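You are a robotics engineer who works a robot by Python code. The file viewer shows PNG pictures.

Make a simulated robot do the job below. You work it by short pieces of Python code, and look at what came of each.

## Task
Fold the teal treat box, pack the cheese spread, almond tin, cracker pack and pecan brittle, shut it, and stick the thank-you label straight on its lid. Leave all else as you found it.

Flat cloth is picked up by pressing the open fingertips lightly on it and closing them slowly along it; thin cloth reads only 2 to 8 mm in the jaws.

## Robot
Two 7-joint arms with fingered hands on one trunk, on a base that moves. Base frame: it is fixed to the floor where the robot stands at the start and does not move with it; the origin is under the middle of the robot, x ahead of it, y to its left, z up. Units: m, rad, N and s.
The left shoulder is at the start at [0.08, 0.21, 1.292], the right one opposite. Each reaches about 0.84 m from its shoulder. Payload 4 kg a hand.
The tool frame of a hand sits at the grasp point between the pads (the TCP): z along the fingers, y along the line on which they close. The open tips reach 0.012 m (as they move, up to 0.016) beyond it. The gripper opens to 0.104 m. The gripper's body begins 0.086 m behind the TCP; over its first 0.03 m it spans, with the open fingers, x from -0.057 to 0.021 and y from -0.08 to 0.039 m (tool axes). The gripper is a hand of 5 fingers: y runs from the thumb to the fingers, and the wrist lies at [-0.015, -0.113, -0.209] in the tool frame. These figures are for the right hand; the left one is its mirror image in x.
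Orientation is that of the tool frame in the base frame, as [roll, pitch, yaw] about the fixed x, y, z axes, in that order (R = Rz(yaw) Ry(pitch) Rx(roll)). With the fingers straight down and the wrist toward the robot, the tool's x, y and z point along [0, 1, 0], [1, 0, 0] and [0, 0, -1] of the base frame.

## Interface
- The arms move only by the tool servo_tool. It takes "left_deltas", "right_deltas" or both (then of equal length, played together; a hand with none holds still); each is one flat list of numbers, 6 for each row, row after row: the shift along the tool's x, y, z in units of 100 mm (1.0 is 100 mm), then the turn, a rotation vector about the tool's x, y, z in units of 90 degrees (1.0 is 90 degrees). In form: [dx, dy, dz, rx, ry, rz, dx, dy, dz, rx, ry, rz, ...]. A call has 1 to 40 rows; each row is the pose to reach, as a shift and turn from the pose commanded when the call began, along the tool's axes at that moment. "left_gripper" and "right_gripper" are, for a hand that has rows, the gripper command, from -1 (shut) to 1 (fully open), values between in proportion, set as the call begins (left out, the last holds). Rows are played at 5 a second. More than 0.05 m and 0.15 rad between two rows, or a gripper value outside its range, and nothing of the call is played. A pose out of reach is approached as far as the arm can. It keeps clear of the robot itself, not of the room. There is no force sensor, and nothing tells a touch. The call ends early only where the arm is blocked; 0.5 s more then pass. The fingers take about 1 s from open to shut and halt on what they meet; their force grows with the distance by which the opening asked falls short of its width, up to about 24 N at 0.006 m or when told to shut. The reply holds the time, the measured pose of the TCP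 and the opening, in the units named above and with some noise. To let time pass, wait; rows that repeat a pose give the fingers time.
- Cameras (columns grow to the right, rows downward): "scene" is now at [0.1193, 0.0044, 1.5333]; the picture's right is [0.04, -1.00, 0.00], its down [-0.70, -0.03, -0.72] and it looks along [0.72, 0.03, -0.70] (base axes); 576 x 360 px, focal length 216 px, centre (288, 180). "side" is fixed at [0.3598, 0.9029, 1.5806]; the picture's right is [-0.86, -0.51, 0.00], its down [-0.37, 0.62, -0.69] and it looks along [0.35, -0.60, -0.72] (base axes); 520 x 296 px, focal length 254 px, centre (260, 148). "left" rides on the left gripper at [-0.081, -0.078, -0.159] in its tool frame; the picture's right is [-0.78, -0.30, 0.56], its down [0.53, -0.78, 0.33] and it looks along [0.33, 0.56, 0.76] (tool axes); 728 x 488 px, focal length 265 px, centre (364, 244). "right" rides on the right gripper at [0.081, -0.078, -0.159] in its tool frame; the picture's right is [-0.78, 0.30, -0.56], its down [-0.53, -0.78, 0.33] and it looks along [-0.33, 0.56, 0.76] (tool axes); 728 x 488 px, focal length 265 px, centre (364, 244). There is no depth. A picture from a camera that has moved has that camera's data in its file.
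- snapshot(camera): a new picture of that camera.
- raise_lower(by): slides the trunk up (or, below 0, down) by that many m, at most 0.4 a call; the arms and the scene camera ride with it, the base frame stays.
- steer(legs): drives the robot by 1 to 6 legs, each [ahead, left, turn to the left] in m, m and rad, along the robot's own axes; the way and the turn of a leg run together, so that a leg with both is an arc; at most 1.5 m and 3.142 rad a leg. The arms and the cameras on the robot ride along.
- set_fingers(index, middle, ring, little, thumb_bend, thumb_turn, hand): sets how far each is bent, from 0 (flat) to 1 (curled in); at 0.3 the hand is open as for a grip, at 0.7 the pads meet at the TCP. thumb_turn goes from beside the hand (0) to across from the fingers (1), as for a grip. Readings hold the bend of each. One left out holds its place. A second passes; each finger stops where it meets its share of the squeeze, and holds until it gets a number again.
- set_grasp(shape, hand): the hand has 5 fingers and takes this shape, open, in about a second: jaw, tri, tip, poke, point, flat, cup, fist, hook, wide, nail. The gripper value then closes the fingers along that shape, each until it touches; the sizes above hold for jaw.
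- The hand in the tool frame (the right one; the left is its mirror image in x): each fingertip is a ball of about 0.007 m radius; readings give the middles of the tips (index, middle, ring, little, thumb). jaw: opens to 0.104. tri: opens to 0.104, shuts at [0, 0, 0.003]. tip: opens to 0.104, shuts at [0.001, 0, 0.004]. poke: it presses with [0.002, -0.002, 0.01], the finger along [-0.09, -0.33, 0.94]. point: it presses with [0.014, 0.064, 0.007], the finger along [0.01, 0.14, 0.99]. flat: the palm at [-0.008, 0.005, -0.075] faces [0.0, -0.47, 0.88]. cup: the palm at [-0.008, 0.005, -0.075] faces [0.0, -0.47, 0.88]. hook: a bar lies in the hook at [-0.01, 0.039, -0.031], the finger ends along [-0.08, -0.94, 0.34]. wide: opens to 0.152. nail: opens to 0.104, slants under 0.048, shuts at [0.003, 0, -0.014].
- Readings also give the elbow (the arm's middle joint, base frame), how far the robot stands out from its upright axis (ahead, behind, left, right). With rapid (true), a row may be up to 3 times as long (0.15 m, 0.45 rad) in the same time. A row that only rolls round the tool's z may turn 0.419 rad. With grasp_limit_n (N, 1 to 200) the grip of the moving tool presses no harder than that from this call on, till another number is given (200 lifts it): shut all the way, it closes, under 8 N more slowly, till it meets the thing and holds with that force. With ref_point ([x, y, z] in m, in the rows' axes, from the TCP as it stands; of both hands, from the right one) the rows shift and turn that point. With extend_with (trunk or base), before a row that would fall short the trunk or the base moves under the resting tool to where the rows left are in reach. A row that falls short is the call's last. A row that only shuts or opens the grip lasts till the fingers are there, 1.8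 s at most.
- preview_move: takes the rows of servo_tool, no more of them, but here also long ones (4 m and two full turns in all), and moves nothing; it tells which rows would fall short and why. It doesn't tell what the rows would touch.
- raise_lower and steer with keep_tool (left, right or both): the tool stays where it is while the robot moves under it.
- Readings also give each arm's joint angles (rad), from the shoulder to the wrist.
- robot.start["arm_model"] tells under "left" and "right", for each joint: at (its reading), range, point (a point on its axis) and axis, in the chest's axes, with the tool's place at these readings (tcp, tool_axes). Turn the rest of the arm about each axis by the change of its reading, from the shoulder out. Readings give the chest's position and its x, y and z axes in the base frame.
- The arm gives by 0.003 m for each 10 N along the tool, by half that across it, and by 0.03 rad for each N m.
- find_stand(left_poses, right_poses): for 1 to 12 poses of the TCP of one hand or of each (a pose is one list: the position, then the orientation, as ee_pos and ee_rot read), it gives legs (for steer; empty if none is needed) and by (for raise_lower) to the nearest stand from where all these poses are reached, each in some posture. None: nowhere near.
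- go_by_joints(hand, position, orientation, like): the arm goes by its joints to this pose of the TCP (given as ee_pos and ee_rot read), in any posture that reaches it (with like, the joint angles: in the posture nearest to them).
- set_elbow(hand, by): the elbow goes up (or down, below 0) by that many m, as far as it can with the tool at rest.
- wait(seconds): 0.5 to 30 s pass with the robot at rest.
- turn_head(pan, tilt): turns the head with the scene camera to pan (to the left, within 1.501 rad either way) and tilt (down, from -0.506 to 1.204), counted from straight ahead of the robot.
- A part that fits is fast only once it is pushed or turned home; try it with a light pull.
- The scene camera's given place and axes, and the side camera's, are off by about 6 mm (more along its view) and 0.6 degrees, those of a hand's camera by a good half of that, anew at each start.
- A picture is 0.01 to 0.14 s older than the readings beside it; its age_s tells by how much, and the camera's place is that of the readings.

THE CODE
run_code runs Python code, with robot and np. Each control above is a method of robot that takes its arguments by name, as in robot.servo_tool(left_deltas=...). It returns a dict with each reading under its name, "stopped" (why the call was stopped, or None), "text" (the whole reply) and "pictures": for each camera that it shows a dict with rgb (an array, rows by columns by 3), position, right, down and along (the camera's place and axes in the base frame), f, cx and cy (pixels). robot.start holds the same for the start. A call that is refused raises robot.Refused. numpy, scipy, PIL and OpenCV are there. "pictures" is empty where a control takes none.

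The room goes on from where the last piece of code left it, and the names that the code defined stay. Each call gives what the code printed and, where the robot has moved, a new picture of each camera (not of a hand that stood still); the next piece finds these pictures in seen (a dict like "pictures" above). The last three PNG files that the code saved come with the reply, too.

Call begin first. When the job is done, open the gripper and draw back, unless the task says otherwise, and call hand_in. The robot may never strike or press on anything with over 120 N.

Request:
begin()

```text
The code runs in /workdir/runs/start0.
time_s: 0.0
left_ee_pos: [0.4081, 0.2438, 1.0614]
left_ee_rot: [-3.139, 0.0, 1.571]
left_finger_gap: 0.1038
left_shape: jaw
left_bend: [0.3, 0.3, 0.3, 0.3, 0.3, 0.97]
left_fingertips: [[-0.0068, 0.058, 0.0033], [0.0114, 0.059, 0.0037], [0.0273, 0.0604, 0.0006], [0.0436, 0.057, -0.019], [-0.0004, -0.0593, 0.0022]]
left_joint angles: [0.255, 0.344, -0.03, 2.265, 0.155, -1.97, -0.113]
left_elbow: [0.1624, 0.2313, 1.0014]
right_ee_pos: [0.4922, -0.138, 0.9928]
right_ee_rot: [-3.139, 0.0, 1.571]
right_finger_gap: 0.1036
right_shape: jaw
right_bend: [0.3, 0.3, 0.3, 0.3, 0.3, 0.97]
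right_fingertips: [[0.0058, 0.0579, 0.0027], [-0.0111, 0.0584, 0.004], [-0.0286, 0.0593, -0.0009], [-0.0429, 0.0567, -0.0191], [-0.0002, -0.059, 0.0024]]
right_joint angles: [-0.34, 0.332, 0.176, 1.908, -0.15, -1.592, 0.101]
right_elbow: [0.1503, -0.1801, 1.0019]
trunk travel left (down, up): [-0.667, 0.173]
robot x, y, heading: [-0.0012, 0.0002, -0.008]
stands out: [0.568, 0.27, 0.307, 0.292]
chest position: [0.0022, -0.0006, 1.2927]
chest axes: [[1.0, 0.0, -0.002], [0.0, 1.0, -0.0003], [0.002, 0.0003, 1.0]]
head pan, tilt: [0.044, 0.77]
at 0 s; pictures: scene, right, left, side
```

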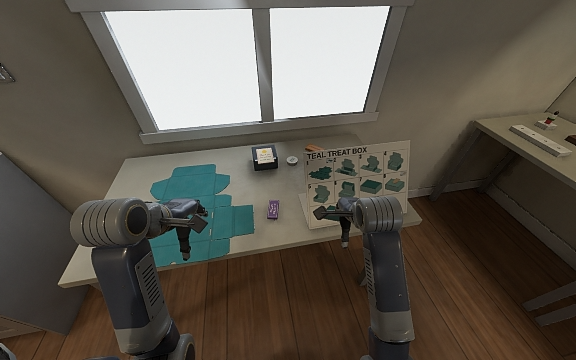

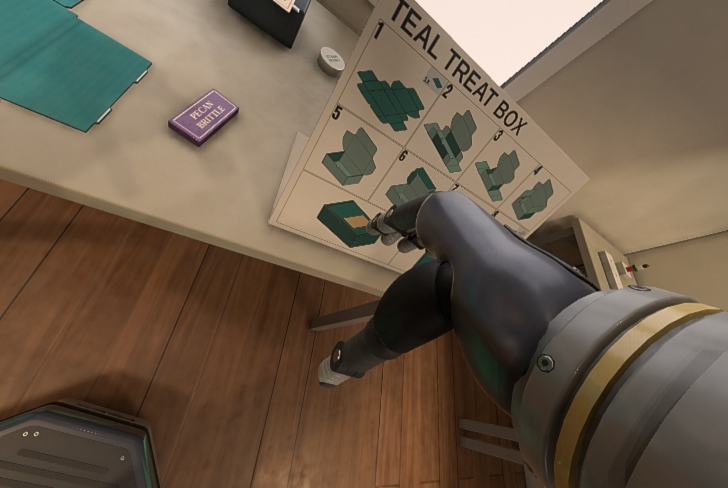

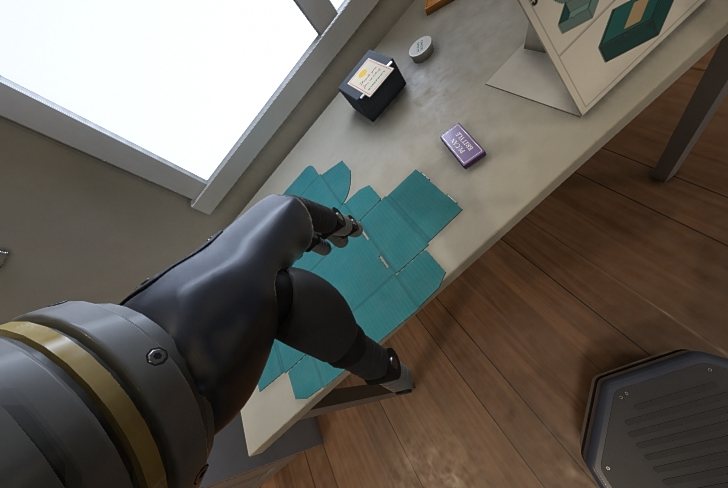

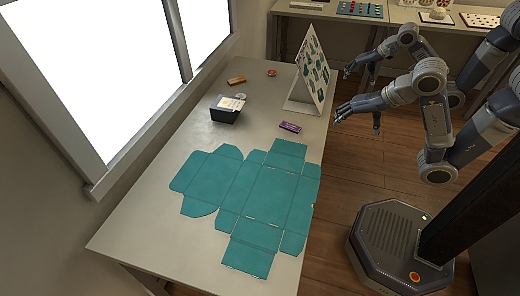

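```python
from PIL import Image
import cv2, json
print(robot.start.keys())
P=robot.start['pictures']
for k,v in P.items():
    print(k,{a:(b if a!='rgb' else b.shape) for a,b in v.items()})
def save(img,name,crop=None,s=3):
    if crop is not None:
        x0,y0,x1,y1=crop; img=img[y0:y1,x0:x1]
    Image.fromarray(np.array(img,dtype=np.uint8)).resize((int(img.shape[1]*s),int(img.shape[0]*s)),Image.LANCZOS).save(name)
save(P['right']['rgb'],'a.png',(250,0,600,290),4)
save(P['side']['rgb'],'b.png',(130,10,370,296),4)
save(P['scene']['rgb'],'c.png',(100,120,430,290),4)
print(robot.start['arm_model'])
```

```text
dict_keys(['stopped', 'text', 'time_s', 'left_ee_pos', 'left_ee_rot', 'left_finger_gap', 'left_shape', 'left_bend', 'left_fingertips', 'left_joint angles', 'left_elbow', 'right_ee_pos', 'right_ee_rot', 'right_finger_gap', 'right_shape', 'right_bend', 'right_fingertips', 'right_joint angles', 'right_elbow', 'trunk travel left (down, up)', 'robot x, y, heading', 'stands out', 'chest position', 'chest axes', 'head pan, tilt', 'pictures', 'arm_model'])
scene {'position': array([0.1193, 0.0044, 1.5333]), 'right': array([ 4.45e-02, -9.99e-01,  2.00e-04]), 'down': array([-0.6962, -0.0311, -0.7172]), 'along': array([ 0.7165,  0.0317, -0.6969]), 'f': 216.4, 'cx': 288.0, 'cy': 180.0, 'age_s': 0.028, 'rgb': (360, 576, 3)}
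right {'position': array([ 0.4129, -0.0548,  1.1505]), 'right': array([ 0.2976, -0.7753,  0.557 ]), 'down': array([-0.7767, -0.536 , -0.331 ]), 'along': array([ 0.5551, -0.3342, -0.7617]), 'f': 264.6, 'cx': 364.0, 'cy': 244.0, 'age_s': 0.035, 'rgb': (488, 728, 3)}
left {'position': array([0.329 , 0.1626, 1.2198]), 'right': array([-0.2974, -0.7754, -0.5571]), 'down': array([-0.7767,  0.5358, -0.3311]), 'along': array([ 0.5553,  0.3341, -0.7616]), 'f': 264.6, 'cx': 364.0, 'cy': 244.0, 'age_s': 0.049, 'rgb': (488, 728, 3)}
side {'position': array([0.3598, 0.9029, 1.5806]), 'right': array([-0.8625, -0.5061,  0.    ]), 'down': array([-0.3663,  0.6243, -0.69  ]), 'along': array([ 0.3492, -0.5951, -0.7238]), 'f': 254.5, 'cx': 260.0, 'cy': 148.0, 'age_s': 0.033, 'rgb': (296, 520, 3)}
{'left': {'at': [0.25447, 0.34453, -0.03037, 2.26579, 0.15586, -1.9703, -0.11414], 'range': [[-1.8675, 1.8675], [-1.15192, 2.16421], [-2.56563, 2.56563], [0.03491, 2.56563], [-2.86234, 2.86234], [-2.00713, 2.00713], [-3.00197, 3.00197]], 'point': [[0.0772, 0.2096, 0.0703], [0.0774, 0.2096, 0.0003], [0.107, 0.2173, -0.0843], [0.1576, 0.231, -0.2886], [0.1883, 0.2371, -0.1957], [0.2891, 0.2585, -0.0196], [0.3314, 0.2585, -0.0754]], 'axis': [[-0.002, -0.0003, 1.0], [0.2516, -0.9678, 0.0002], [-0.3288, -0.0853, 0.9405], [0.2239, -0.9745, -0.0101], [-0.4942, -0.1046, -0.863], [0.0908, -0.9935, 0.0685], [-0.6043, -0.0003, 0.7968]], 'slides': [False, False, False, False, False, False, False], 'tcp': [0.4032, 0.2435, -0.2285], 'tool_axes': [[-0.0001, 1.0, 0.0003], [1.0, 0.0001, 0.0031], [0.0031, 0.0003, -1.0]]}, 'right': {'at': [-0.33964, 0.33214, 0.1761, 1.90834, -0.14957, -1.59157, 0.10123], 'range': [[-1.8675, 1.8675], [-1.15192, 2.16421], [-2.56563, 2.56563], [0.03491, 2.56563], [-2.86234, 2.86234], [-2.00713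, 2.00713], [-3.00197, 3.00197]], 'point': [[0.0772, -0.2104, 0.0702], [0.0774, -0.2104, 0.0002], [0.1052, -0.2006, -0.0848], [0.1514, -0.1806, -0.2897], [0.2143, -0.174, -0.2147], [0.3734, -0.1534, -0.0887], [0.4157, -0.1534, -0.1445]], 'axis': [[0.002, 0.0003, -1.0], [0.3332, -0.9429, 0.0004], [0.3093, 0.1089, -0.9447], [0.1721, -0.9834, -0.057], [0.7801, 0.1007, 0.6175], [0.0805, -0.9949, 0.0605], [0.6042, 0.0004, -0.7968]], 'slides': [False, False, False, False, False, False, False], 'tcp': [0.4875, -0.1383, -0.2976], 'tool_axes': [[0.0001, 1.0, 0.0006], [1.0, -0.0001, 0.003], [0.003, 0.0006, -1.0]]}}
at 0 s; pictures: a.png, b.png, c.png
```

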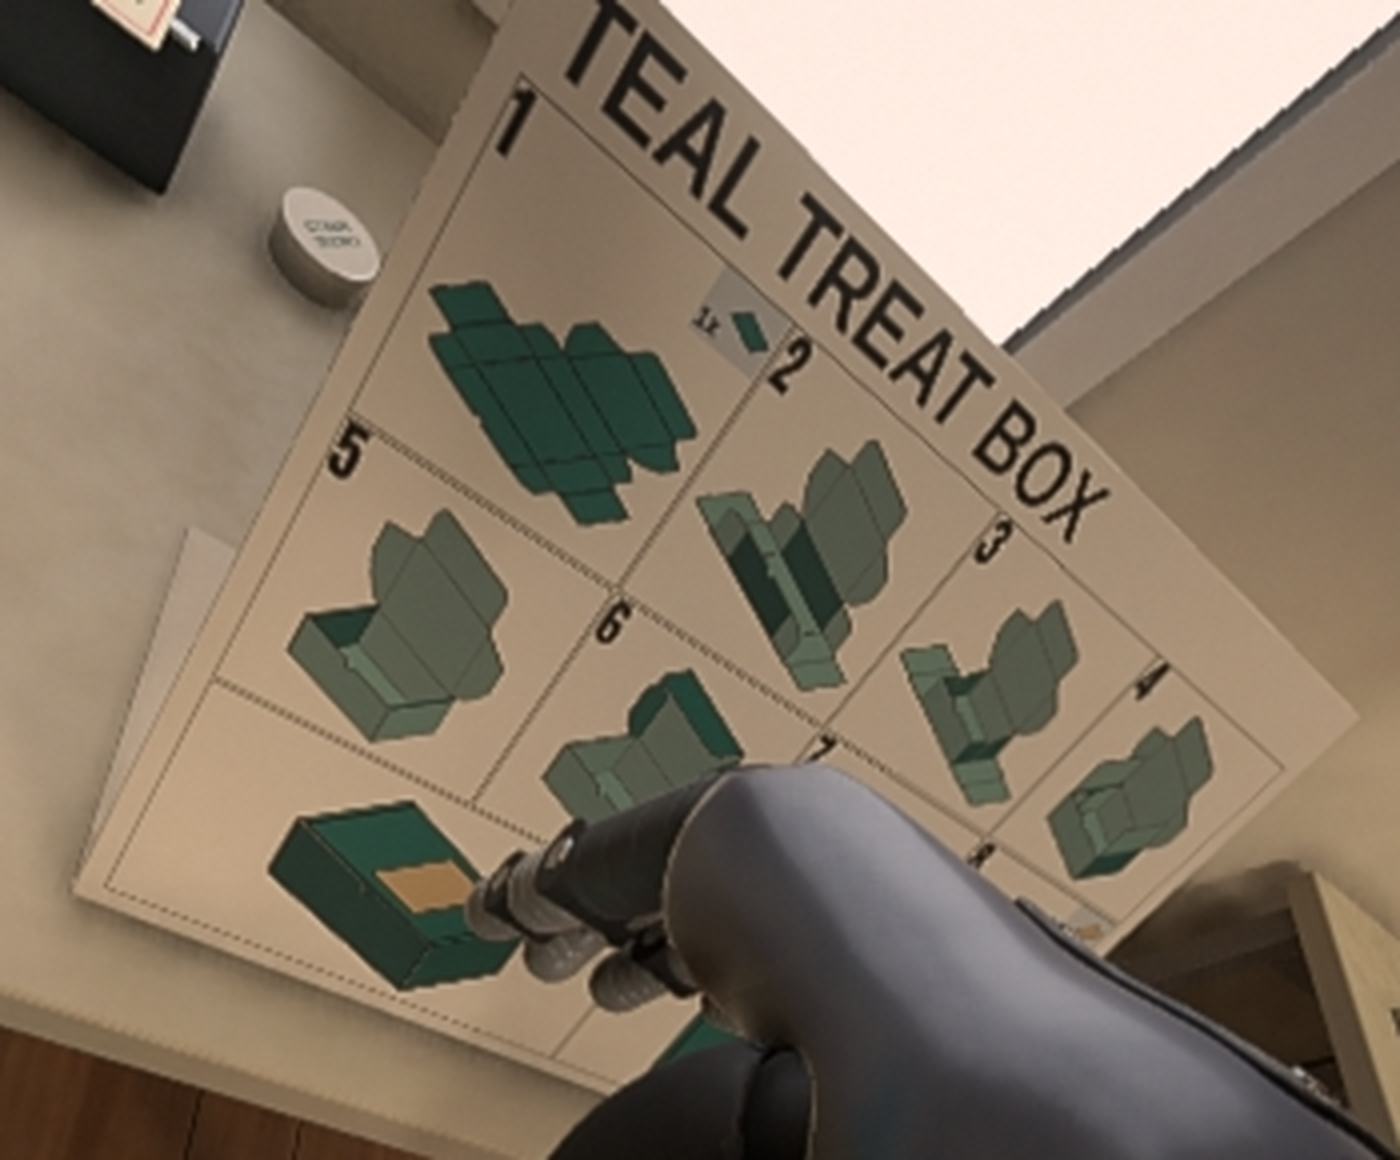

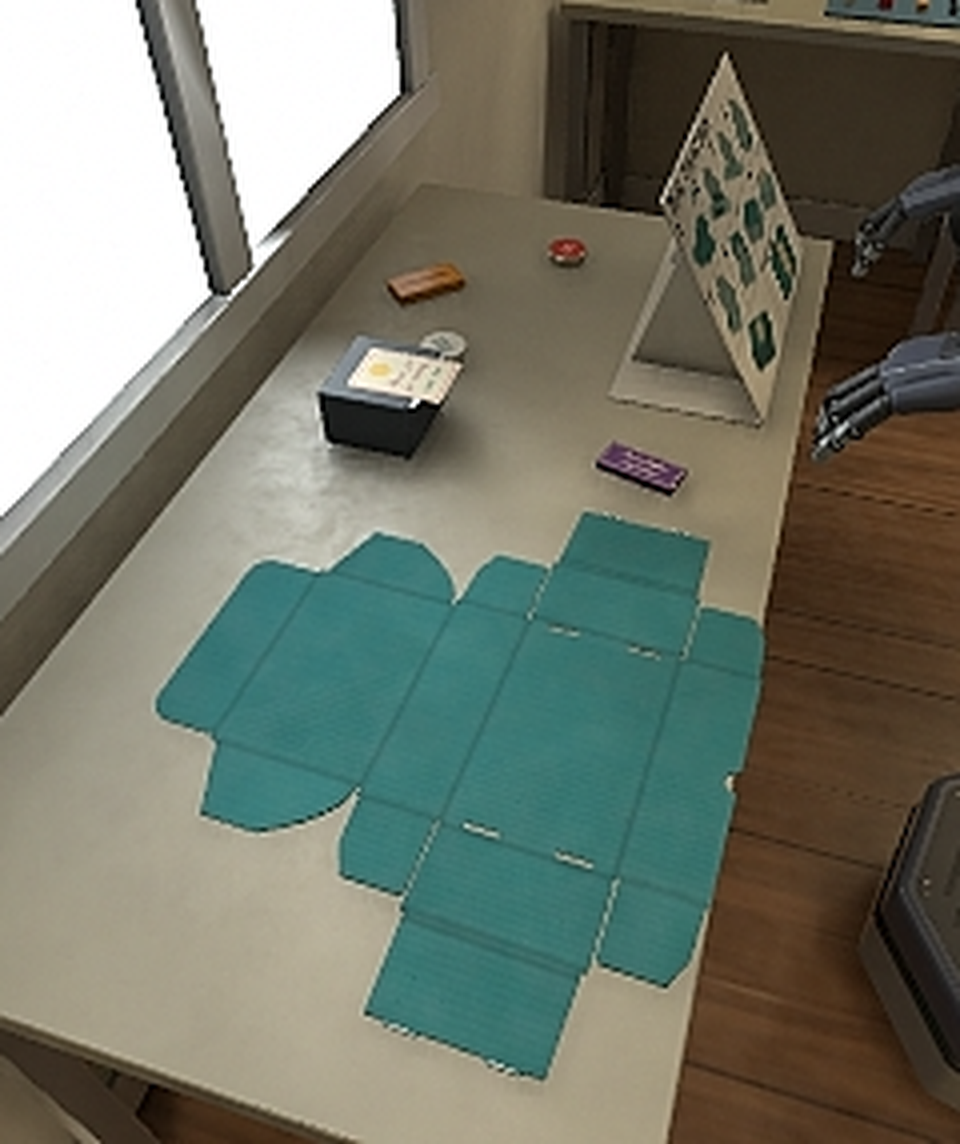

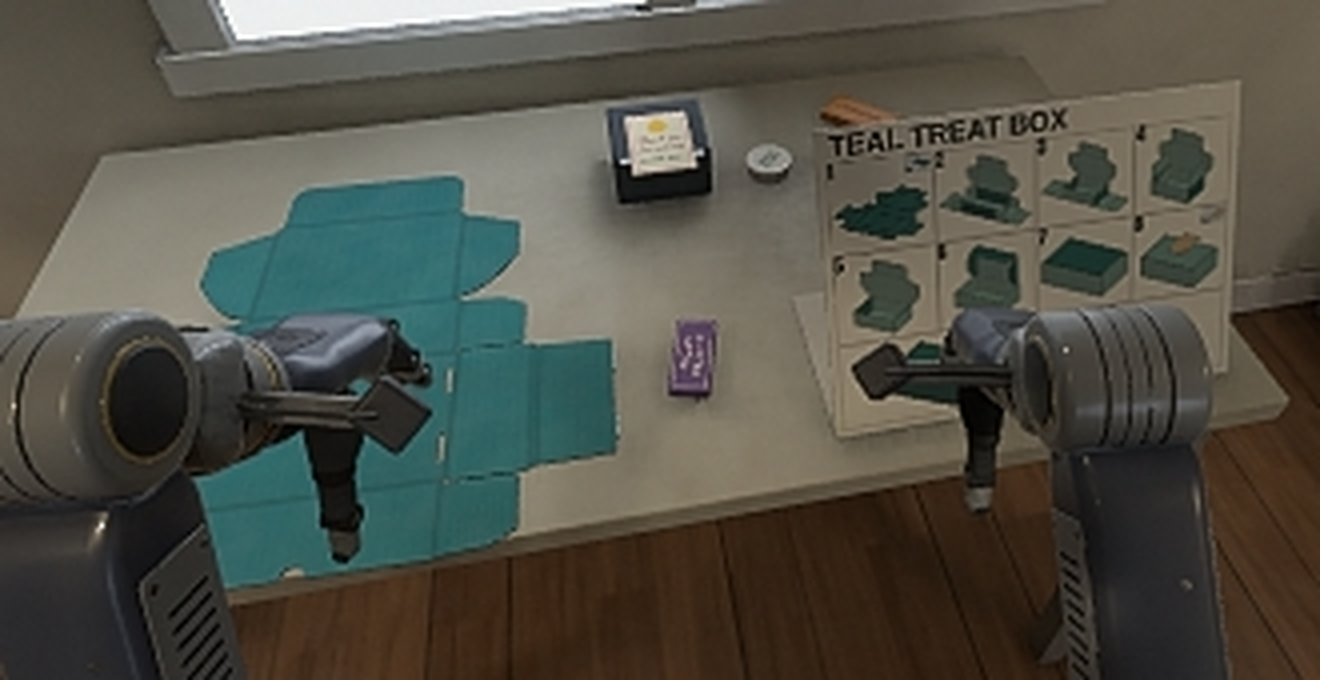

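```python
import time
from scipy.spatial.transform import Rotation as Rot, Slerp
np.set_printoptions(precision=4,suppress=True,linewidth=160)
def ray(p,u,v):
    d=p['along']+p['right']*(u-p['cx'])/p['f']+p['down']*(v-p['cy'])/p['f']
    return np.array(p['position']),d/np.linalg.norm(d)
def onz(p,u,v,z):
    o,d=ray(p,u,v); return o+d*(z-o[2])/d[2]
def proj(p,X):
    X=np.asarray(X,float)-p['position']
    w=X@p['along']
    return np.stack([p['cx']+p['f']*(X@p['right'])/w,p['cy']+p['f']*(X@p['down'])/w],-1)
def tri(obs):
    A=np.zeros((3,3));b=np.zeros(3)
    for p,u,v in obs:
        o,d=ray(p,u,v);M=np.eye(3)-np.outer(d,d);A+=M;b+=M@o
    X=np.linalg.solve(A,b)
    return X,[np.round(proj(p,X)-[u,v],1) for p,u,v in obs]
P0=P
# pecan
print(tri([(P['scene'],273,210),(P['right'],203,115),(P['left'],463,144),(P['side'],290.5,126)]))
# right wing corners
print(tri([(P['right'],87,131),(P['left'],463,209),(P['side'],307.5,145.5),(P['scene'],254.5,233)]))
print(tri([(P['right'],152,63),(P['left'],416,169),(P['side'],276,138.5),(P['scene'],252.7,205)]))
# card corners
print(tri([(P['right'],269,222),(P['left'],583,116),(P['side'],320.5,116),(P['scene'],309,229)]))
print(tri([(P['right'],589,179),(P['side'],311.5,23),(P['scene'],410,140)]))
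print(tri([(P['side'],296,61),(P['scene'],303.5,152)]))
```

```text
(array([0.678 , 0.0883, 0.8177]), [array([ 0.8, -0.8]), array([-2.1, -0.3]), array([0. , 1.1]), array([0.1, 0.1])])
(array([0.5719, 0.1504, 0.8054]), [array([-7.7,  1.4]), array([0.6, 0.6]), array([-1. , -0.5]), array([ 0.9, -0.6])])
(array([0.7075, 0.1787, 0.8055]), [array([-5. , -1.2]), array([0.7, 1.2]), array([-0.8, -0.7]), array([ 1. , -0.2])])
(array([ 0.5932, -0.057 ,  0.8115]), [array([-3.4,  2.3]), array([ 0.7, -1.2]), array([-0.6, -0.4]), array([ 0.2, -0.2])])
(array([ 0.8321, -0.4237,  1.0685]), [array([5.9, 1.3]), array([-0.8,  0.6]), array([-0.9,  0.6])])
(array([ 0.7321, -0.022 ,  1.0714]), [array([-0.3, -0.9]), array([-0.3,  1.1])])
at 0 s; pictures: none, as the robot has not moved
```

```python
def rpy2R(r): return Rot.from_euler('xyz',r).as_matrix()
def R2rpy(R): return Rot.from_matrix(R).as_euler('xyz')
def Rax(ax,deg):
    ax=np.array(ax,float); return Rot.from_rotvec(ax/np.linalg.norm(ax)*np.radians(deg)).as_matrix()
RD=np.array([[0,1,0],[1,0,0],[0,0,-1.]]).T
last=robot.start
def meas(h,r=None):
    r=r or last
    return np.array(r[h+'_ee_pos']),rpy2R(r[h+'_ee_rot'])
cmd={h:meas(h) for h in('left','right')}
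def sync(h=None):
    for k in ([h] if h else ['left','right']): cmd[k]=meas(k)
def upd(r):
    global last
    last=r; return r
def interp(p0,R0,wps,step,rstep):
    out=[]
    for (p,R) in wps:
        p=np.array(p,float)
        if R is None: R=R0
        rv=Rot.from_matrix(R0.T@R).as_rotvec()
        n=max(1,int(np.ceil(max(np.linalg.norm(p-p0)/step,np.linalg.norm(rv)/rstep)-1e-9)))
        for i in range(1,n+1):
            out.append((p0+(p-p0)*i/n,R0@Rot.from_rotvec(rv*i/n).as_matrix()))
        p0,R0=p,R
    return out
def torows(h,poses):
    p0,R0=cmd[h];rows=[]
    for p,R in poses:
        rows+=list(R0.T@(p-p0)/0.1)+list(Rot.from_matrix(R0.T@R).as_rotvec()/(np.pi/2))
    return [float(x) for x in rows]
def report(hs=('left','right')):
    for h in hs:
        p,R=meas(h);pc,Rc=cmd[h]
        print(h,'pos',p,'err mm',np.round((p-pc)*1000,1),'rot err deg',np.round(np.degrees(Rot.from_matrix(R@Rc.T).as_rotvec()),1),'gap',last[h+'_finger_gap'])
def play(L=None,Rr=None,lg=None,rg=None,quiet=False,**kw):
    n=max(len(L) if L else 0,len(Rr) if Rr else 0)
    if L: L=L+[L[-1]]*(n-len(L))
    if Rr: Rr=Rr+[Rr[-1]]*(n-len(Rr))
    for i in range(0,n,40):
        a=dict(kw)
        if L: a['left_deltas']=torows('left',L[i:i+40])
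        if Rr: a['right_deltas']=torows('right',Rr[i:i+40])
        if i==0:
            if lg is not None: a['left_gripper']=lg
            if rg is not None: a['right_gripper']=rg
        r=upd(robot.servo_tool(**a))
        if L: cmd['left']=L[i:i+40][-1]
        if Rr: cmd['right']=Rr[i:i+40][-1]
        if r['stopped']:
            print('STOPPED:',r['stopped']); print(r['text'][:600])
            report([h for h,x in(('left',L),('right',Rr)) if x])
            if L: sync('left')
            if Rr: sync('right')
            return False
    if not quiet: report([h for h,x in(('left',L),('right',Rr)) if x])
    return True
def mv(h,wps,step=0.03,rstep=0.12,g=None,hold=0,**kw):
    ps=interp(*cmd[h],wps,step,rstep); ps+= [ps[-1]]*hold
    return play(L=ps,lg=g,**kw) if h=='left' else play(Rr=ps,rg=g,**kw)
def prev(h,wps):
    ps=[(np.array(p,float),R) for p,R in wps]
    r=robot.preview_move(**{h+'_deltas':torows(h,ps)})
    print(r['text'][:900])
CAM={'right':(np.array([0.081,-0.078,-0.159]),np.array([[-0.78,0.30,-0.56],[-0.53,-0.78,0.33],[-0.33,0.56,0.76]]).T),
     'left':(np.array([-0.081,-0.078,-0.159]),np.array([[-0.78,-0.30,0.56],[0.53,-0.78,0.33],[0.33,0.56,0.76]]).T)}
def fakecam(h,p,R):
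    c,M=CAM[h];W=R@M
    return dict(position=p+R@c,right=W[:,0],down=W[:,1],along=W[:,2],f=264.6,cx=364,cy=244)
card=np.array([[0.593,-0.057,0.81],[0.732,-0.022,1.071],[0.832,-0.424,1.068],[0.693,-0.459,0.81]])
for p,R in [((0.5,-0.36,0.9),RD),((0.47,-0.36,0.88),Rax([0,0,1],10)@RD),((0.5,-0.36,0.9),Rax([0,1,0],-10)@Rax([0,0,1],15)@RD)]:
    print(proj(fakecam('right',np.array(p),R),card).round())
prev('right',[((0.5,-0.36,0.9),Rax([0,0,1],10)@RD)])
```

```text
[[   37.    33.]
 [   29. -1025.]
 [  600.     4.]
 [  418.   222.]]
[[ 147.    6.]
 [ 313. -636.]
 [ 648.   29.]
 [ 446.  226.]]
[[ 136.   51.]
 [ 321. -305.]
 [ 577.  109.]
 [ 417.  269.]]
every row is in reach
right fingertips at the last pose, as now bent (base frame): [[0.555, -0.344, 0.897], [0.559, -0.361, 0.896], [0.561, -0.377, 0.9], [0.562, -0.392, 0.919], [0.44, -0.37, 0.898]]
at 0 s; pictures: scene, side
```

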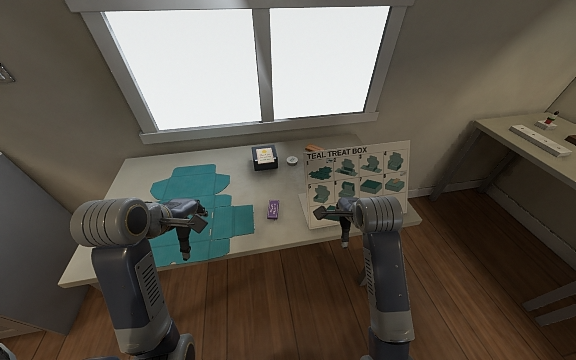

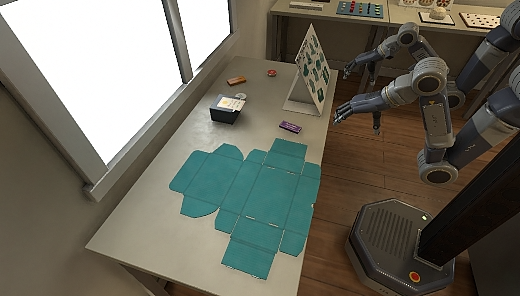

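```python
def occl(h,uv):
    u,v=uv[...,0],uv[...,1]
    if h=='left': u=728-u
    return (u>315)&(v>180)&(v>180+ (u-480)*0.7)
g=np.array([card[0]*(1-a)*(1-b)+card[1]*a*(1-b)+card[2]*a*b+card[3]*(1-a)*b for a in np.linspace(0.03,0.85,5) for b in np.linspace(0.03,0.97,5)])
rng=np.random.default_rng(0);best=[]
for i in range(40000):
    p=rng.uniform([0.38,-0.5,0.9],[0.56,-0.15,1.15]);R=Rax([0,0,1],rng.uniform(-50,40))@Rax([0,1,0],rng.uniform(-50,0))@Rax([1,0,0],rng.uniform(-30,30))@RD
    c=fakecam('right',p,R);uv=proj(c,g)
    if (uv.min(0)<5).any() or (uv.max(0)>[723,483]).any() or occl('right',uv).any(): continue
    G=uv.reshape(5,5,2)
    sc=min(np.linalg.norm(np.diff(G,axis=0),axis=2).min()/0.061,np.linalg.norm(np.diff(G,axis=1),axis=2).min()/0.097)
    best.append((sc,p,R))
best.sort(key=lambda x:-x[0])
for b in best[:4]: print(b[0],b[1],np.degrees(R2rpy(b[2])),b[2][:,2])
prev('right',[best[0][1:]])
```

```text
504.9001508068082 [ 0.3975 -0.4965  0.9964] [148.4015 -22.0639  88.2787] [ 0.5333  0.3041 -0.7894]
467.86664407201187 [ 0.507  -0.4782  1.1461] [160.5836 -18.2162  86.3679] [ 0.3504  0.2732 -0.8959]
466.6185891563738 [ 0.4348 -0.4863  1.137 ] [150.4648 -20.2493  89.1726] [ 0.4973  0.294  -0.8163]
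460.6919801104386 [ 0.4074 -0.4885  1.0786] [166.4129 -15.4369  84.6566] [ 0.258   0.2357 -0.9369]
every row is in reach
right fingertips at the last pose, as now bent (base frame): [[0.446, -0.503, 1.025], [0.447, -0.519, 1.018], [0.445, -0.535, 1.015], [0.432, -0.555, 1.023], [0.347, -0.483, 0.966]]
at 0 s; pictures: scene, side
```

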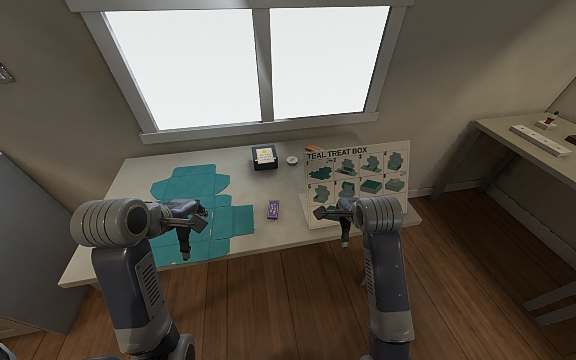

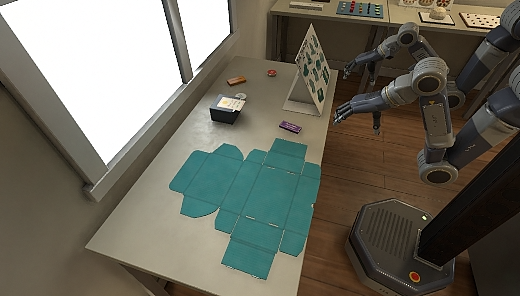

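```python
def rect(p,O,ex,ey,w,h,res):
    # image of plane patch: O top-left, ex to the right, ey downward
    U,V=np.meshgrid(np.arange(int(w/res))*res,np.arange(int(h/res))*res)
    X=O+U[...,None]*ex+V[...,None]*ey
    uv=proj(p,X).astype(np.float32)-0.5
    back=((X-p['position'])@p['along'])<=0
    uv[back]=-10
    return cv2.remap(np.ascontiguousarray(p['rgb']).astype(np.uint8),uv[...,0],uv[...,1],cv2.INTER_CUBIC)
def snap(c):
    r=robot.snapshot(camera=c); return r['pictures'][c]
R=Rax([0,1,0],-25)@RD
mv('right',[((0.48,-0.36,1.02),R)])
pic=snap('right')
ex=card[2]-card[1];ex/=np.linalg.norm(ex);ey=card[0]-card[1];ey/=np.linalg.norm(ey)
Image.fromarray(rect(pic,card[1]-0.02*ex-0.02*ey,ex,ey,0.46,0.34,0.0003)).save('a.png')
```

```text
right pos [ 0.481  -0.3622  1.0192] err mm [ 1.  -2.2 -0.8] rot err deg [ 0.  -0.2  0.1] gap 0.1036
at 2 s; pictures: scene, right, side, a.png
```

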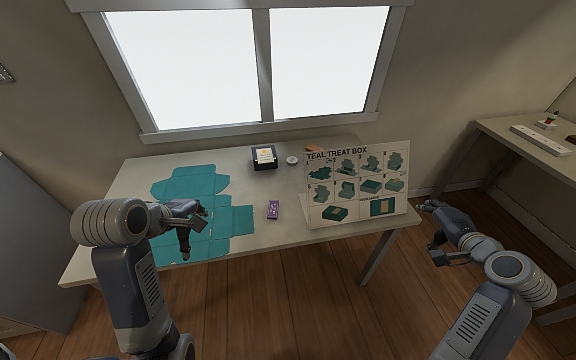

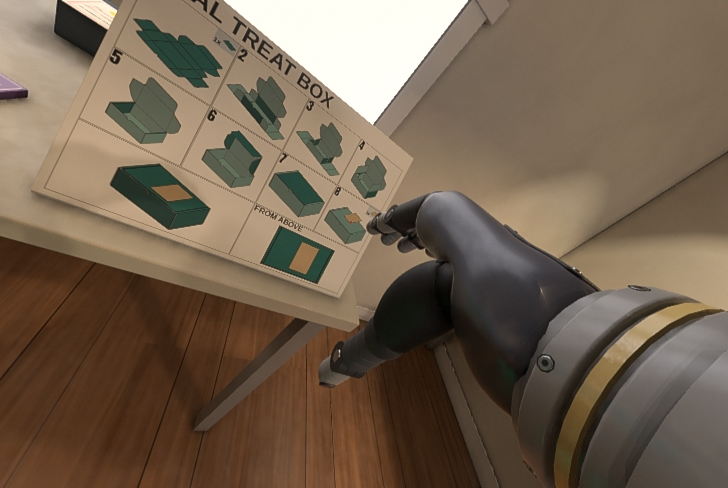

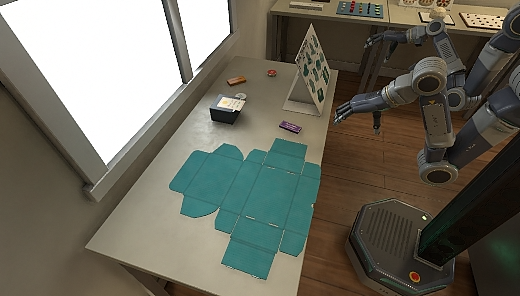

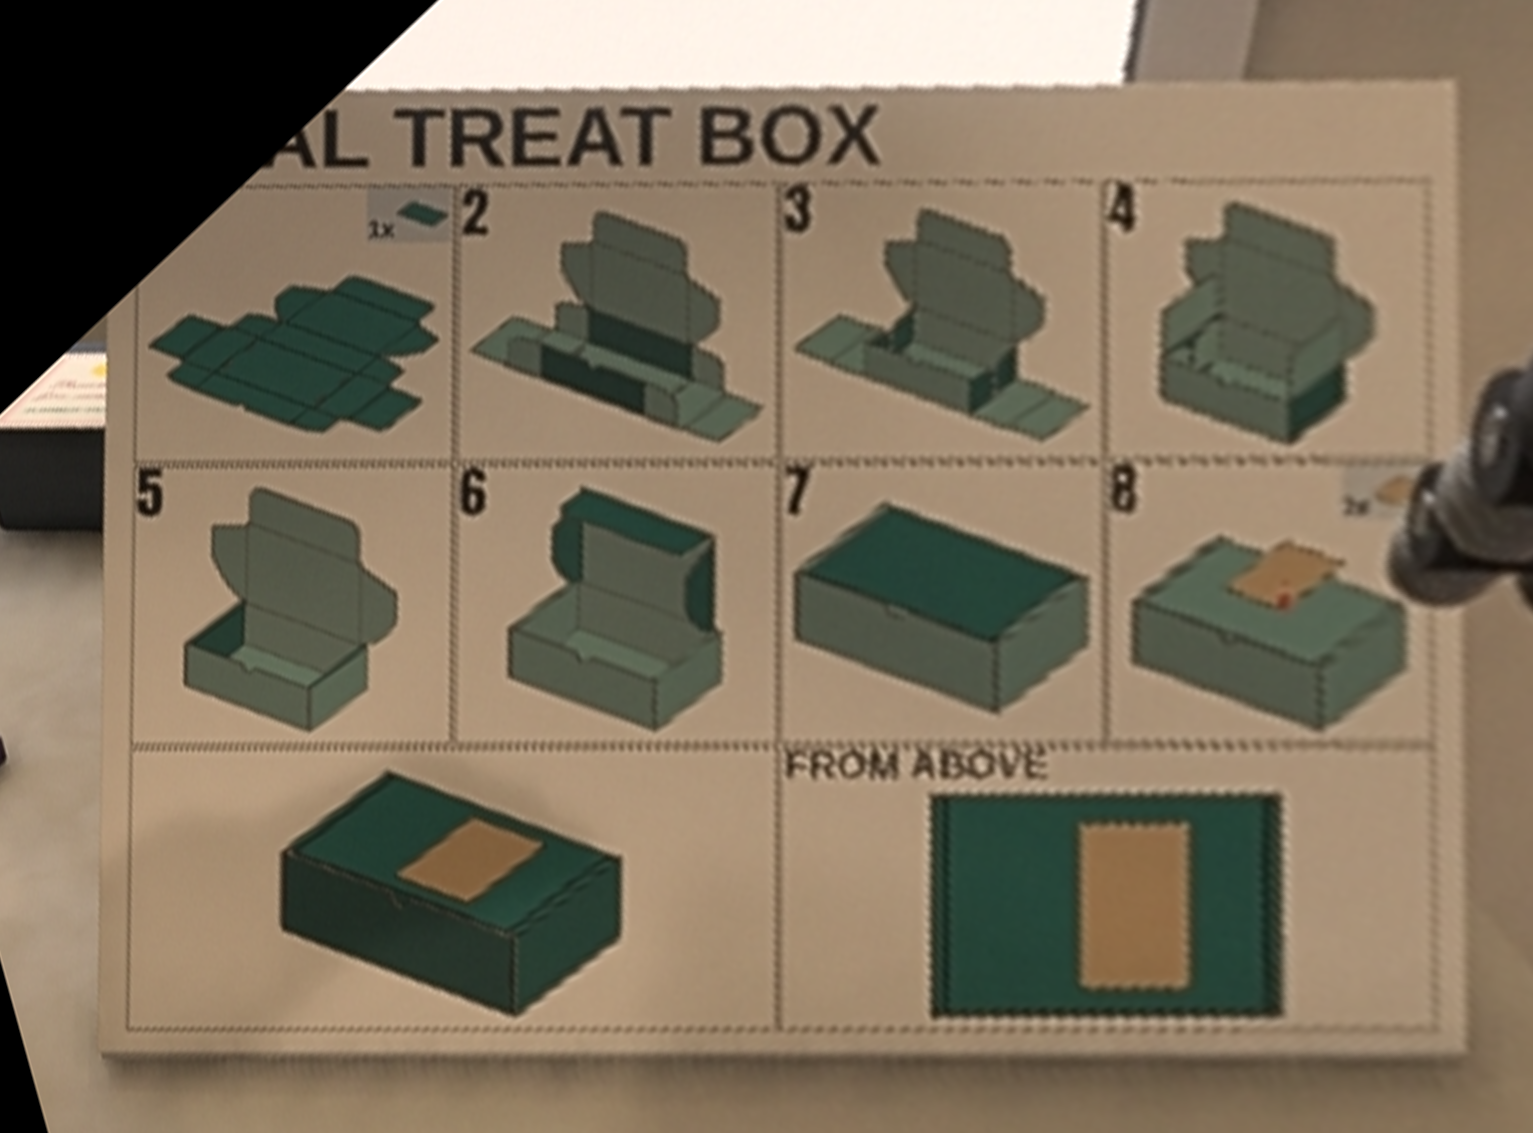

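```python
def top(p,z,xr=(0.4,1.15),yr=(-0.6,0.85),res=0.001,grid=0.1):
    im=rect(p,np.array([xr[1],yr[1],z]),np.array([0,-1.,0]),np.array([-1.,0,0]),yr[1]-yr[0],xr[1]-xr[0],res).copy()
    if grid:
        for x in np.arange(np.ceil(xr[0]/grid)*grid,xr[1],grid):
            v=int(round((xr[1]-x)/res));cv2.line(im,(0,v),(12,v),(255,0,0),1);cv2.putText(im,'%.2f'%x,(14,v+4),0,0.4,(255,0,0),1)
            for y in np.arange(np.ceil(yr[0]/grid)*grid,yr[1],grid):
                u=int(round((yr[1]-y)/res));cv2.drawMarker(im,(u,v),(255,0,0),0,6,1)
        for y in np.arange(np.ceil(yr[0]/grid)*grid,yr[1],grid):
            u=int(round((yr[1]-y)/res));cv2.putText(im,'%.2f'%y,(u-12,12),0,0.4,(255,0,0),1)
    return im
mv('left',[((0.56,0.60,1.0),Rax([0,0,1],20)@Rax([0,1,0],10)@RD)])
pl=snap('left')
Image.fromarray(top(P0['side'],0.804)).save('a.png')
Image.fromarray(top(pl,0.804,(0.4,1.0),(0.05,0.85),0.0006)).save('b.png')
```

```text
left pos [0.5598 0.6023 0.9995] err mm [-0.2  2.3 -0.5] rot err deg [-0.1  0.   0.1] gap 0.1038
at 6 s; pictures: scene, left, side, a.png, b.png
```

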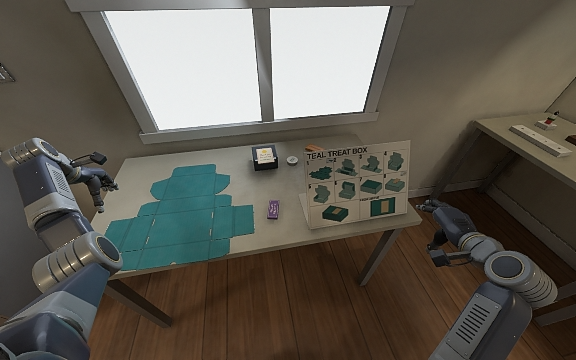

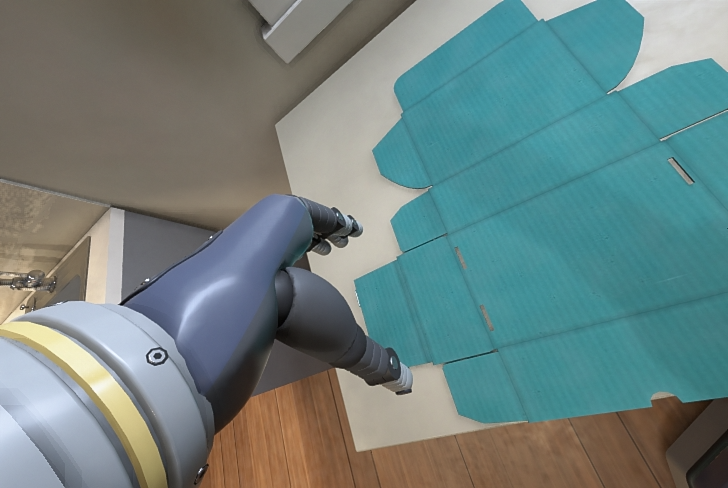

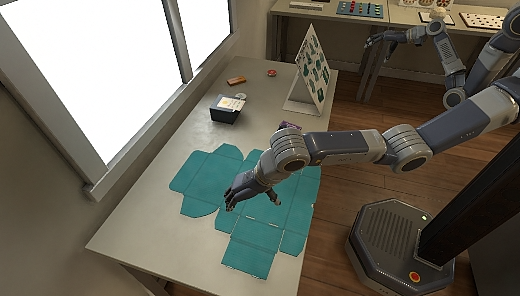

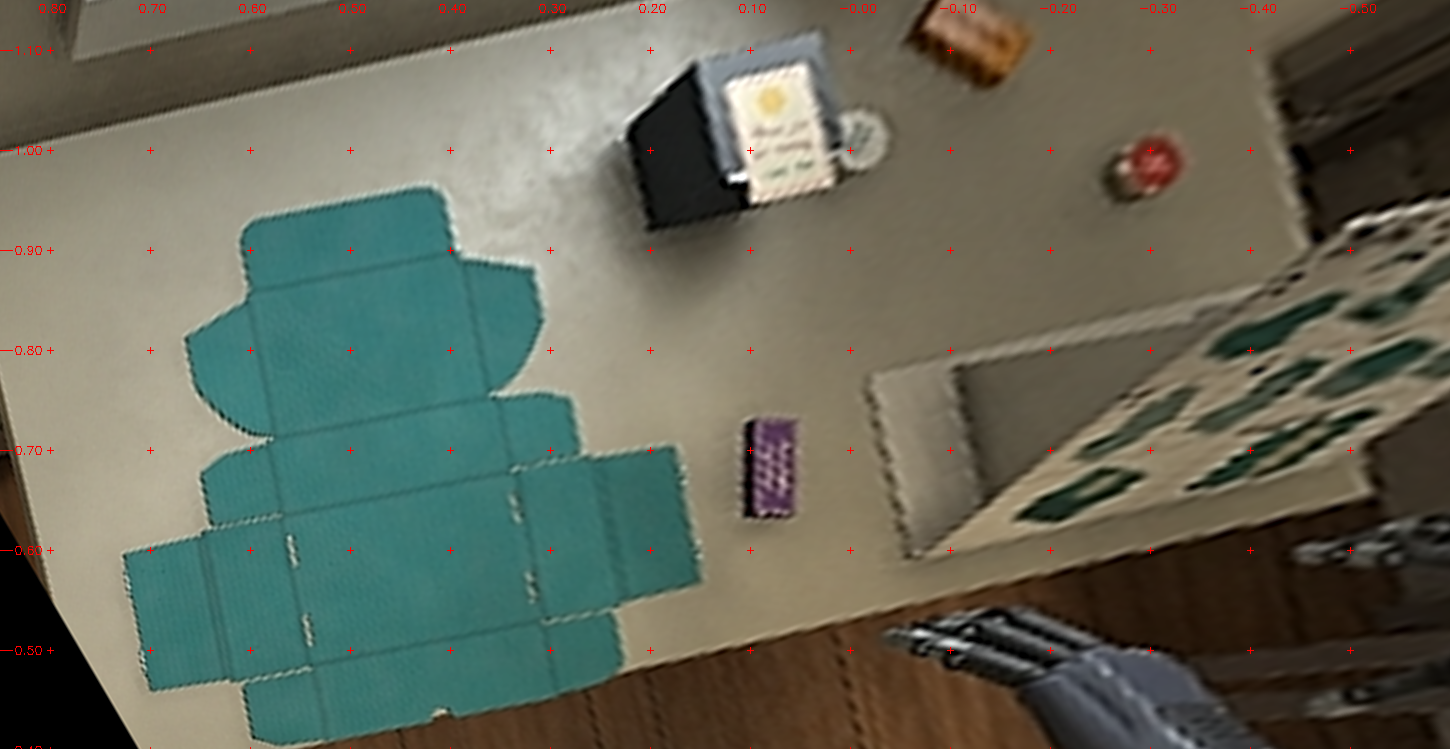

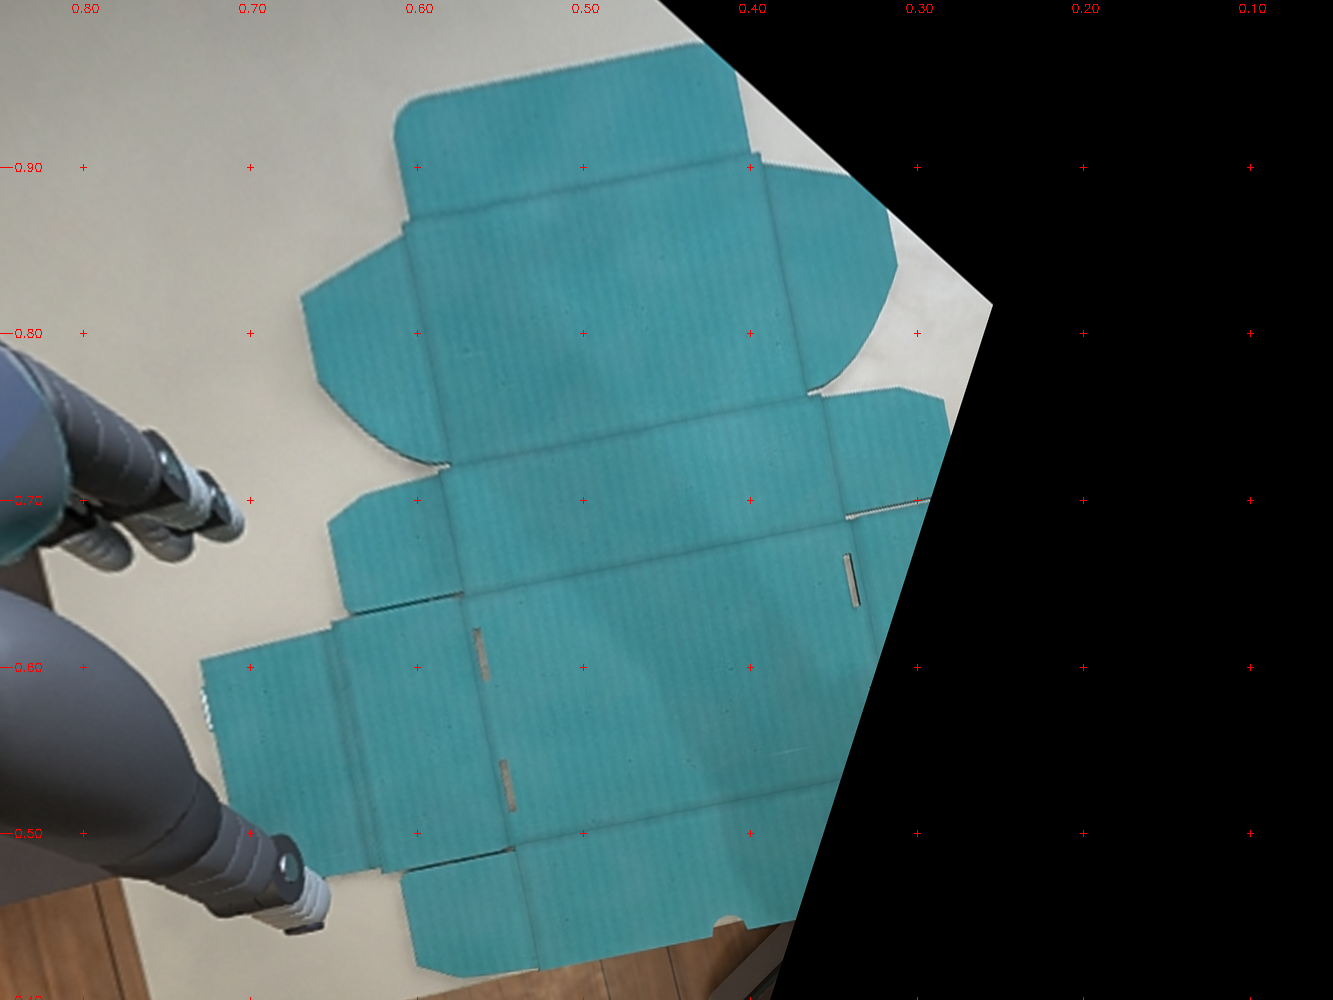

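```python
L=interp(*cmd['left'],[((0.42,0.30,1.10),RD)],0.03,0.12)
Rr=interp(*cmd['right'],[((0.40,-0.26,1.12),RD)],0.03,0.12)
play(L,Rr)
def pose(): return np.array(last['robot x, y, heading'])
def drive(x,y,th,**kw):
    x0,y0,t0=pose()
    d=Rax([0,0,1],-np.degrees(t0))[:2,:2]@np.array([x-x0,y-y0])
    legs=[]
    if np.linalg.norm(d)>0.003: legs.append([float(d[0]),float(d[1]),0.])
    if abs(th-t0)>0.005: legs.append([0.,0.,float(th-t0)])
    r=upd(robot.steer(legs=legs,**kw)); print(r['stopped'],pose()); sync()
drive(0.09,0.343,np.radians(11))
r=upd(robot.turn_head(pan=0,tilt=1.0))
print(r['text'])
```

```text
left pos [0.4184 0.2995 1.0989] err mm [-1.6 -0.5 -1.1] rot err deg [-0.1  0.   0. ] gap 0.1038
right pos [ 0.3978 -0.2592  1.1207] err mm [-2.2  0.8  0.7] rot err deg [ 0.1 -0.2 -0.2] gap 0.1037
None [0.0893 0.3401 0.197 ]
time_s: 14.5
left_ee_pos: [0.4379, 0.7172, 1.0996]
left_ee_rot: [-3.141, 0.001, 1.768]
left_finger_gap: 0.1038
left_shape: jaw
left_bend: [0.3, 0.3, 0.3, 0.3, 0.3, 0.97]
left_fingertips: [[-0.0068, 0.058, 0.0033], [0.0114, 0.059, 0.0037], [0.0273, 0.0604, 0.0006], [0.0436, 0.057, -0.019], [-0.0004, -0.0593, 0.0022]]
left_joint angles: [0.819, 0.609, -0.429, 2.166, 0.525, -2.021, 0.021]
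left_elbow: [0.2003, 0.7014, 1.0356]
right_ee_pos: [0.53, 0.1665, 1.1203]
right_ee_rot: [3.14, -0.003, 1.766]
right_finger_gap: 0.1037
right_shape: jaw
right_bend: [0.3, 0.3, 0.3, 0.3, 0.3, 0.97]
right_fingertips: [[0.0058, 0.0579, 0.0027], [-0.0111, 0.0584, 0.004], [-0.0286, 0.0593, -0.0009], [-0.0429, 0.0567, -0.0191], [-0.0002, -0.059, 0.0024]]
right_joint angles: [1.005, 0.803, -0.77, 2.278, 0.74, -2.016, 0.412]
right_elbow: [0.3416, -0.0061, 1.0729]
trunk travel left (down, up): [-0.667, 0.173]
robot x, y, heading: [0.0893, 0.3402, 0.197]
stands out: [0.494, 0.27, 0.397, 0.464]
chest position: [0.0915, 0.3414, 1.2912]
chest axes: [[0.9801, 0.1985, -0.002], [-0.1985, 0.9801, 0.0], [0.0019, 0.0004, 1.0]]
head pan, tilt: [0.002, 0.998]
at 14 s; pictures: scene, right, left, side
```

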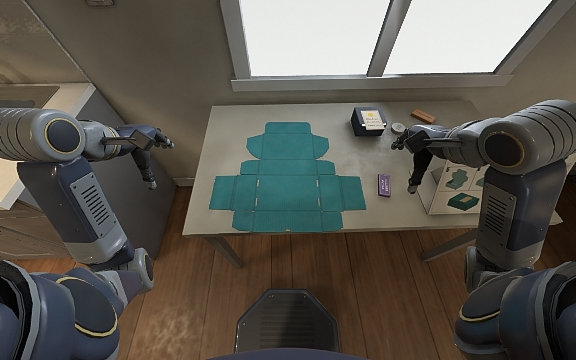

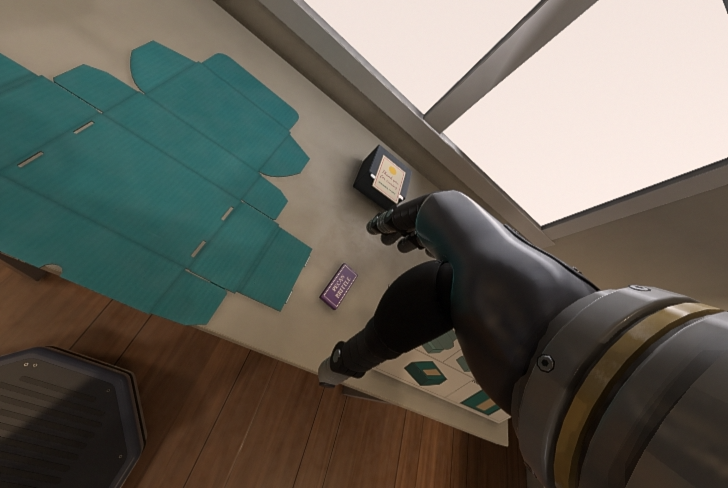

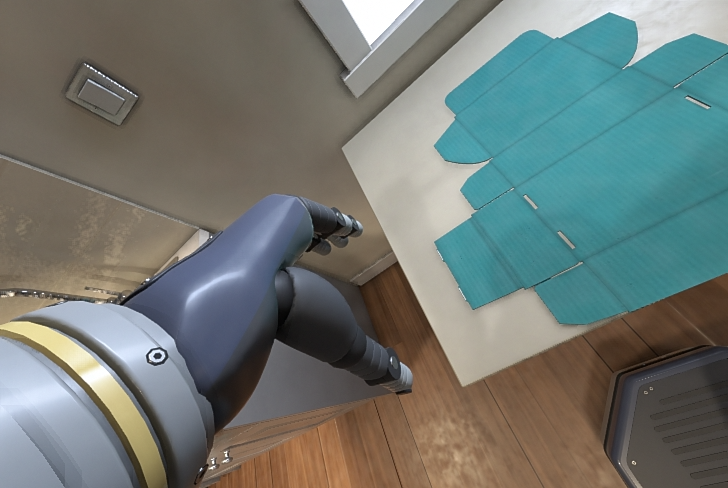

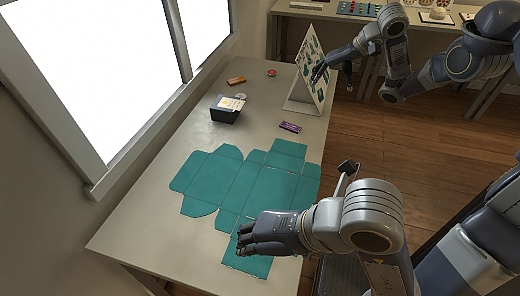

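```python
TH=11.0; RT=Rax([0,0,1],TH); OT=np.array([0.588,0.44,0.80])
def W(p): return OT+RT@np.array(p,float)
def ori(yaw=0,pitch=0,roll=0):  # in table frame; pitch>0: fingers swing forward; roll>0: fingers swing left
    return Rax([0,0,1],yaw)@Rax([0,1,0],-pitch)@Rax([1,0,0],roll)@RD
cal=[]
def shots(hs=('left','right')):
    for h in hs:
        r=robot.snapshot(camera=h); p=r['pictures'][h]
        cal.append((h,p,meas(h,r) if h+'_ee_pos' in r else meas(h)))
views=[((0.0,0.22,0.24),(0,-10,0)),((0.08,0.20,0.16),(-25,0,0)),((-0.02,0.17,0.12),(10,-10,10)),((0.10,0.24,0.20),(20,0,-10)),((0.0,0.26,0.10),(-30,0,-10))]
for p,(a,b,c) in views:
    L=interp(*cmd['left'],[(W(p),RT@ori(a,b,c))],0.03,0.12)
    Rr=interp(*cmd['right'],[(W([p[0],-p[1],p[2]]),RT@ori(-a,b,-c))],0.03,0.12)
    if not play(L,Rr): break
    upd(robot.wait(seconds=0.6))
    shots()
ims=[cv2.resize(c[1]['rgb'],None,fx=0.6,fy=0.6,interpolation=cv2.INTER_AREA) for c in cal]
Image.fromarray(np.vstack([np.hstack(ims[i:i+2]) for i in range(0,len(ims),2)])).save('a.png')
```

```text
left pos [0.5471 0.6554 1.041 ] err mm [ 1.1 -0.6  1. ] rot err deg [-0.1  0.3  0.1] gap 0.1038
right pos [0.6283 0.2244 1.0405] err mm [-1.7  0.4  0.5] rot err deg [-0.1 -0.   0. ] gap 0.1037
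left pos [0.6297 0.6519 0.9602] err mm [1.3 0.3 0.2] rot err deg [ 0.2 -0.   0.1] gap 0.1038
right pos [0.7063 0.2613 0.9601] err mm [1.6 2.4 0.1] rot err deg [-0.  -0.2 -0. ] gap 0.1037
left pos [0.5376 0.602  0.9206] err mm [ 1.7 -1.1  0.6] rot err deg [ 0.2 -0.   0. ] gap 0.1038
right pos [0.6011 0.2704 0.9206] err mm [0.3 1.1 0.6] rot err deg [-0.2 -0.4 -0.1] gap 0.1037
left pos [0.6415 0.6934 1.0001] err mm [ 1.1 -1.3  0.1] rot err deg [-0.  -0.  -0.3] gap 0.1038
right pos [0.7334 0.224  0.9993] err mm [ 1.4  0.5 -0.7] rot err deg [-0.1  0.1  0.3] gap 0.1037
left pos [0.539  0.6936 0.8993] err mm [ 0.6 -1.6 -0.7] rot err deg [-0.2 -0.1  0.1] gap 0.1038
right pos [0.639  0.1849 0.8997] err mm [ 1.4  0.1 -0.3] rot err deg [ 0.4 -0.3  0.1] gap 0.1037
at 27 s; pictures: scene, right, left, side, a.png
```

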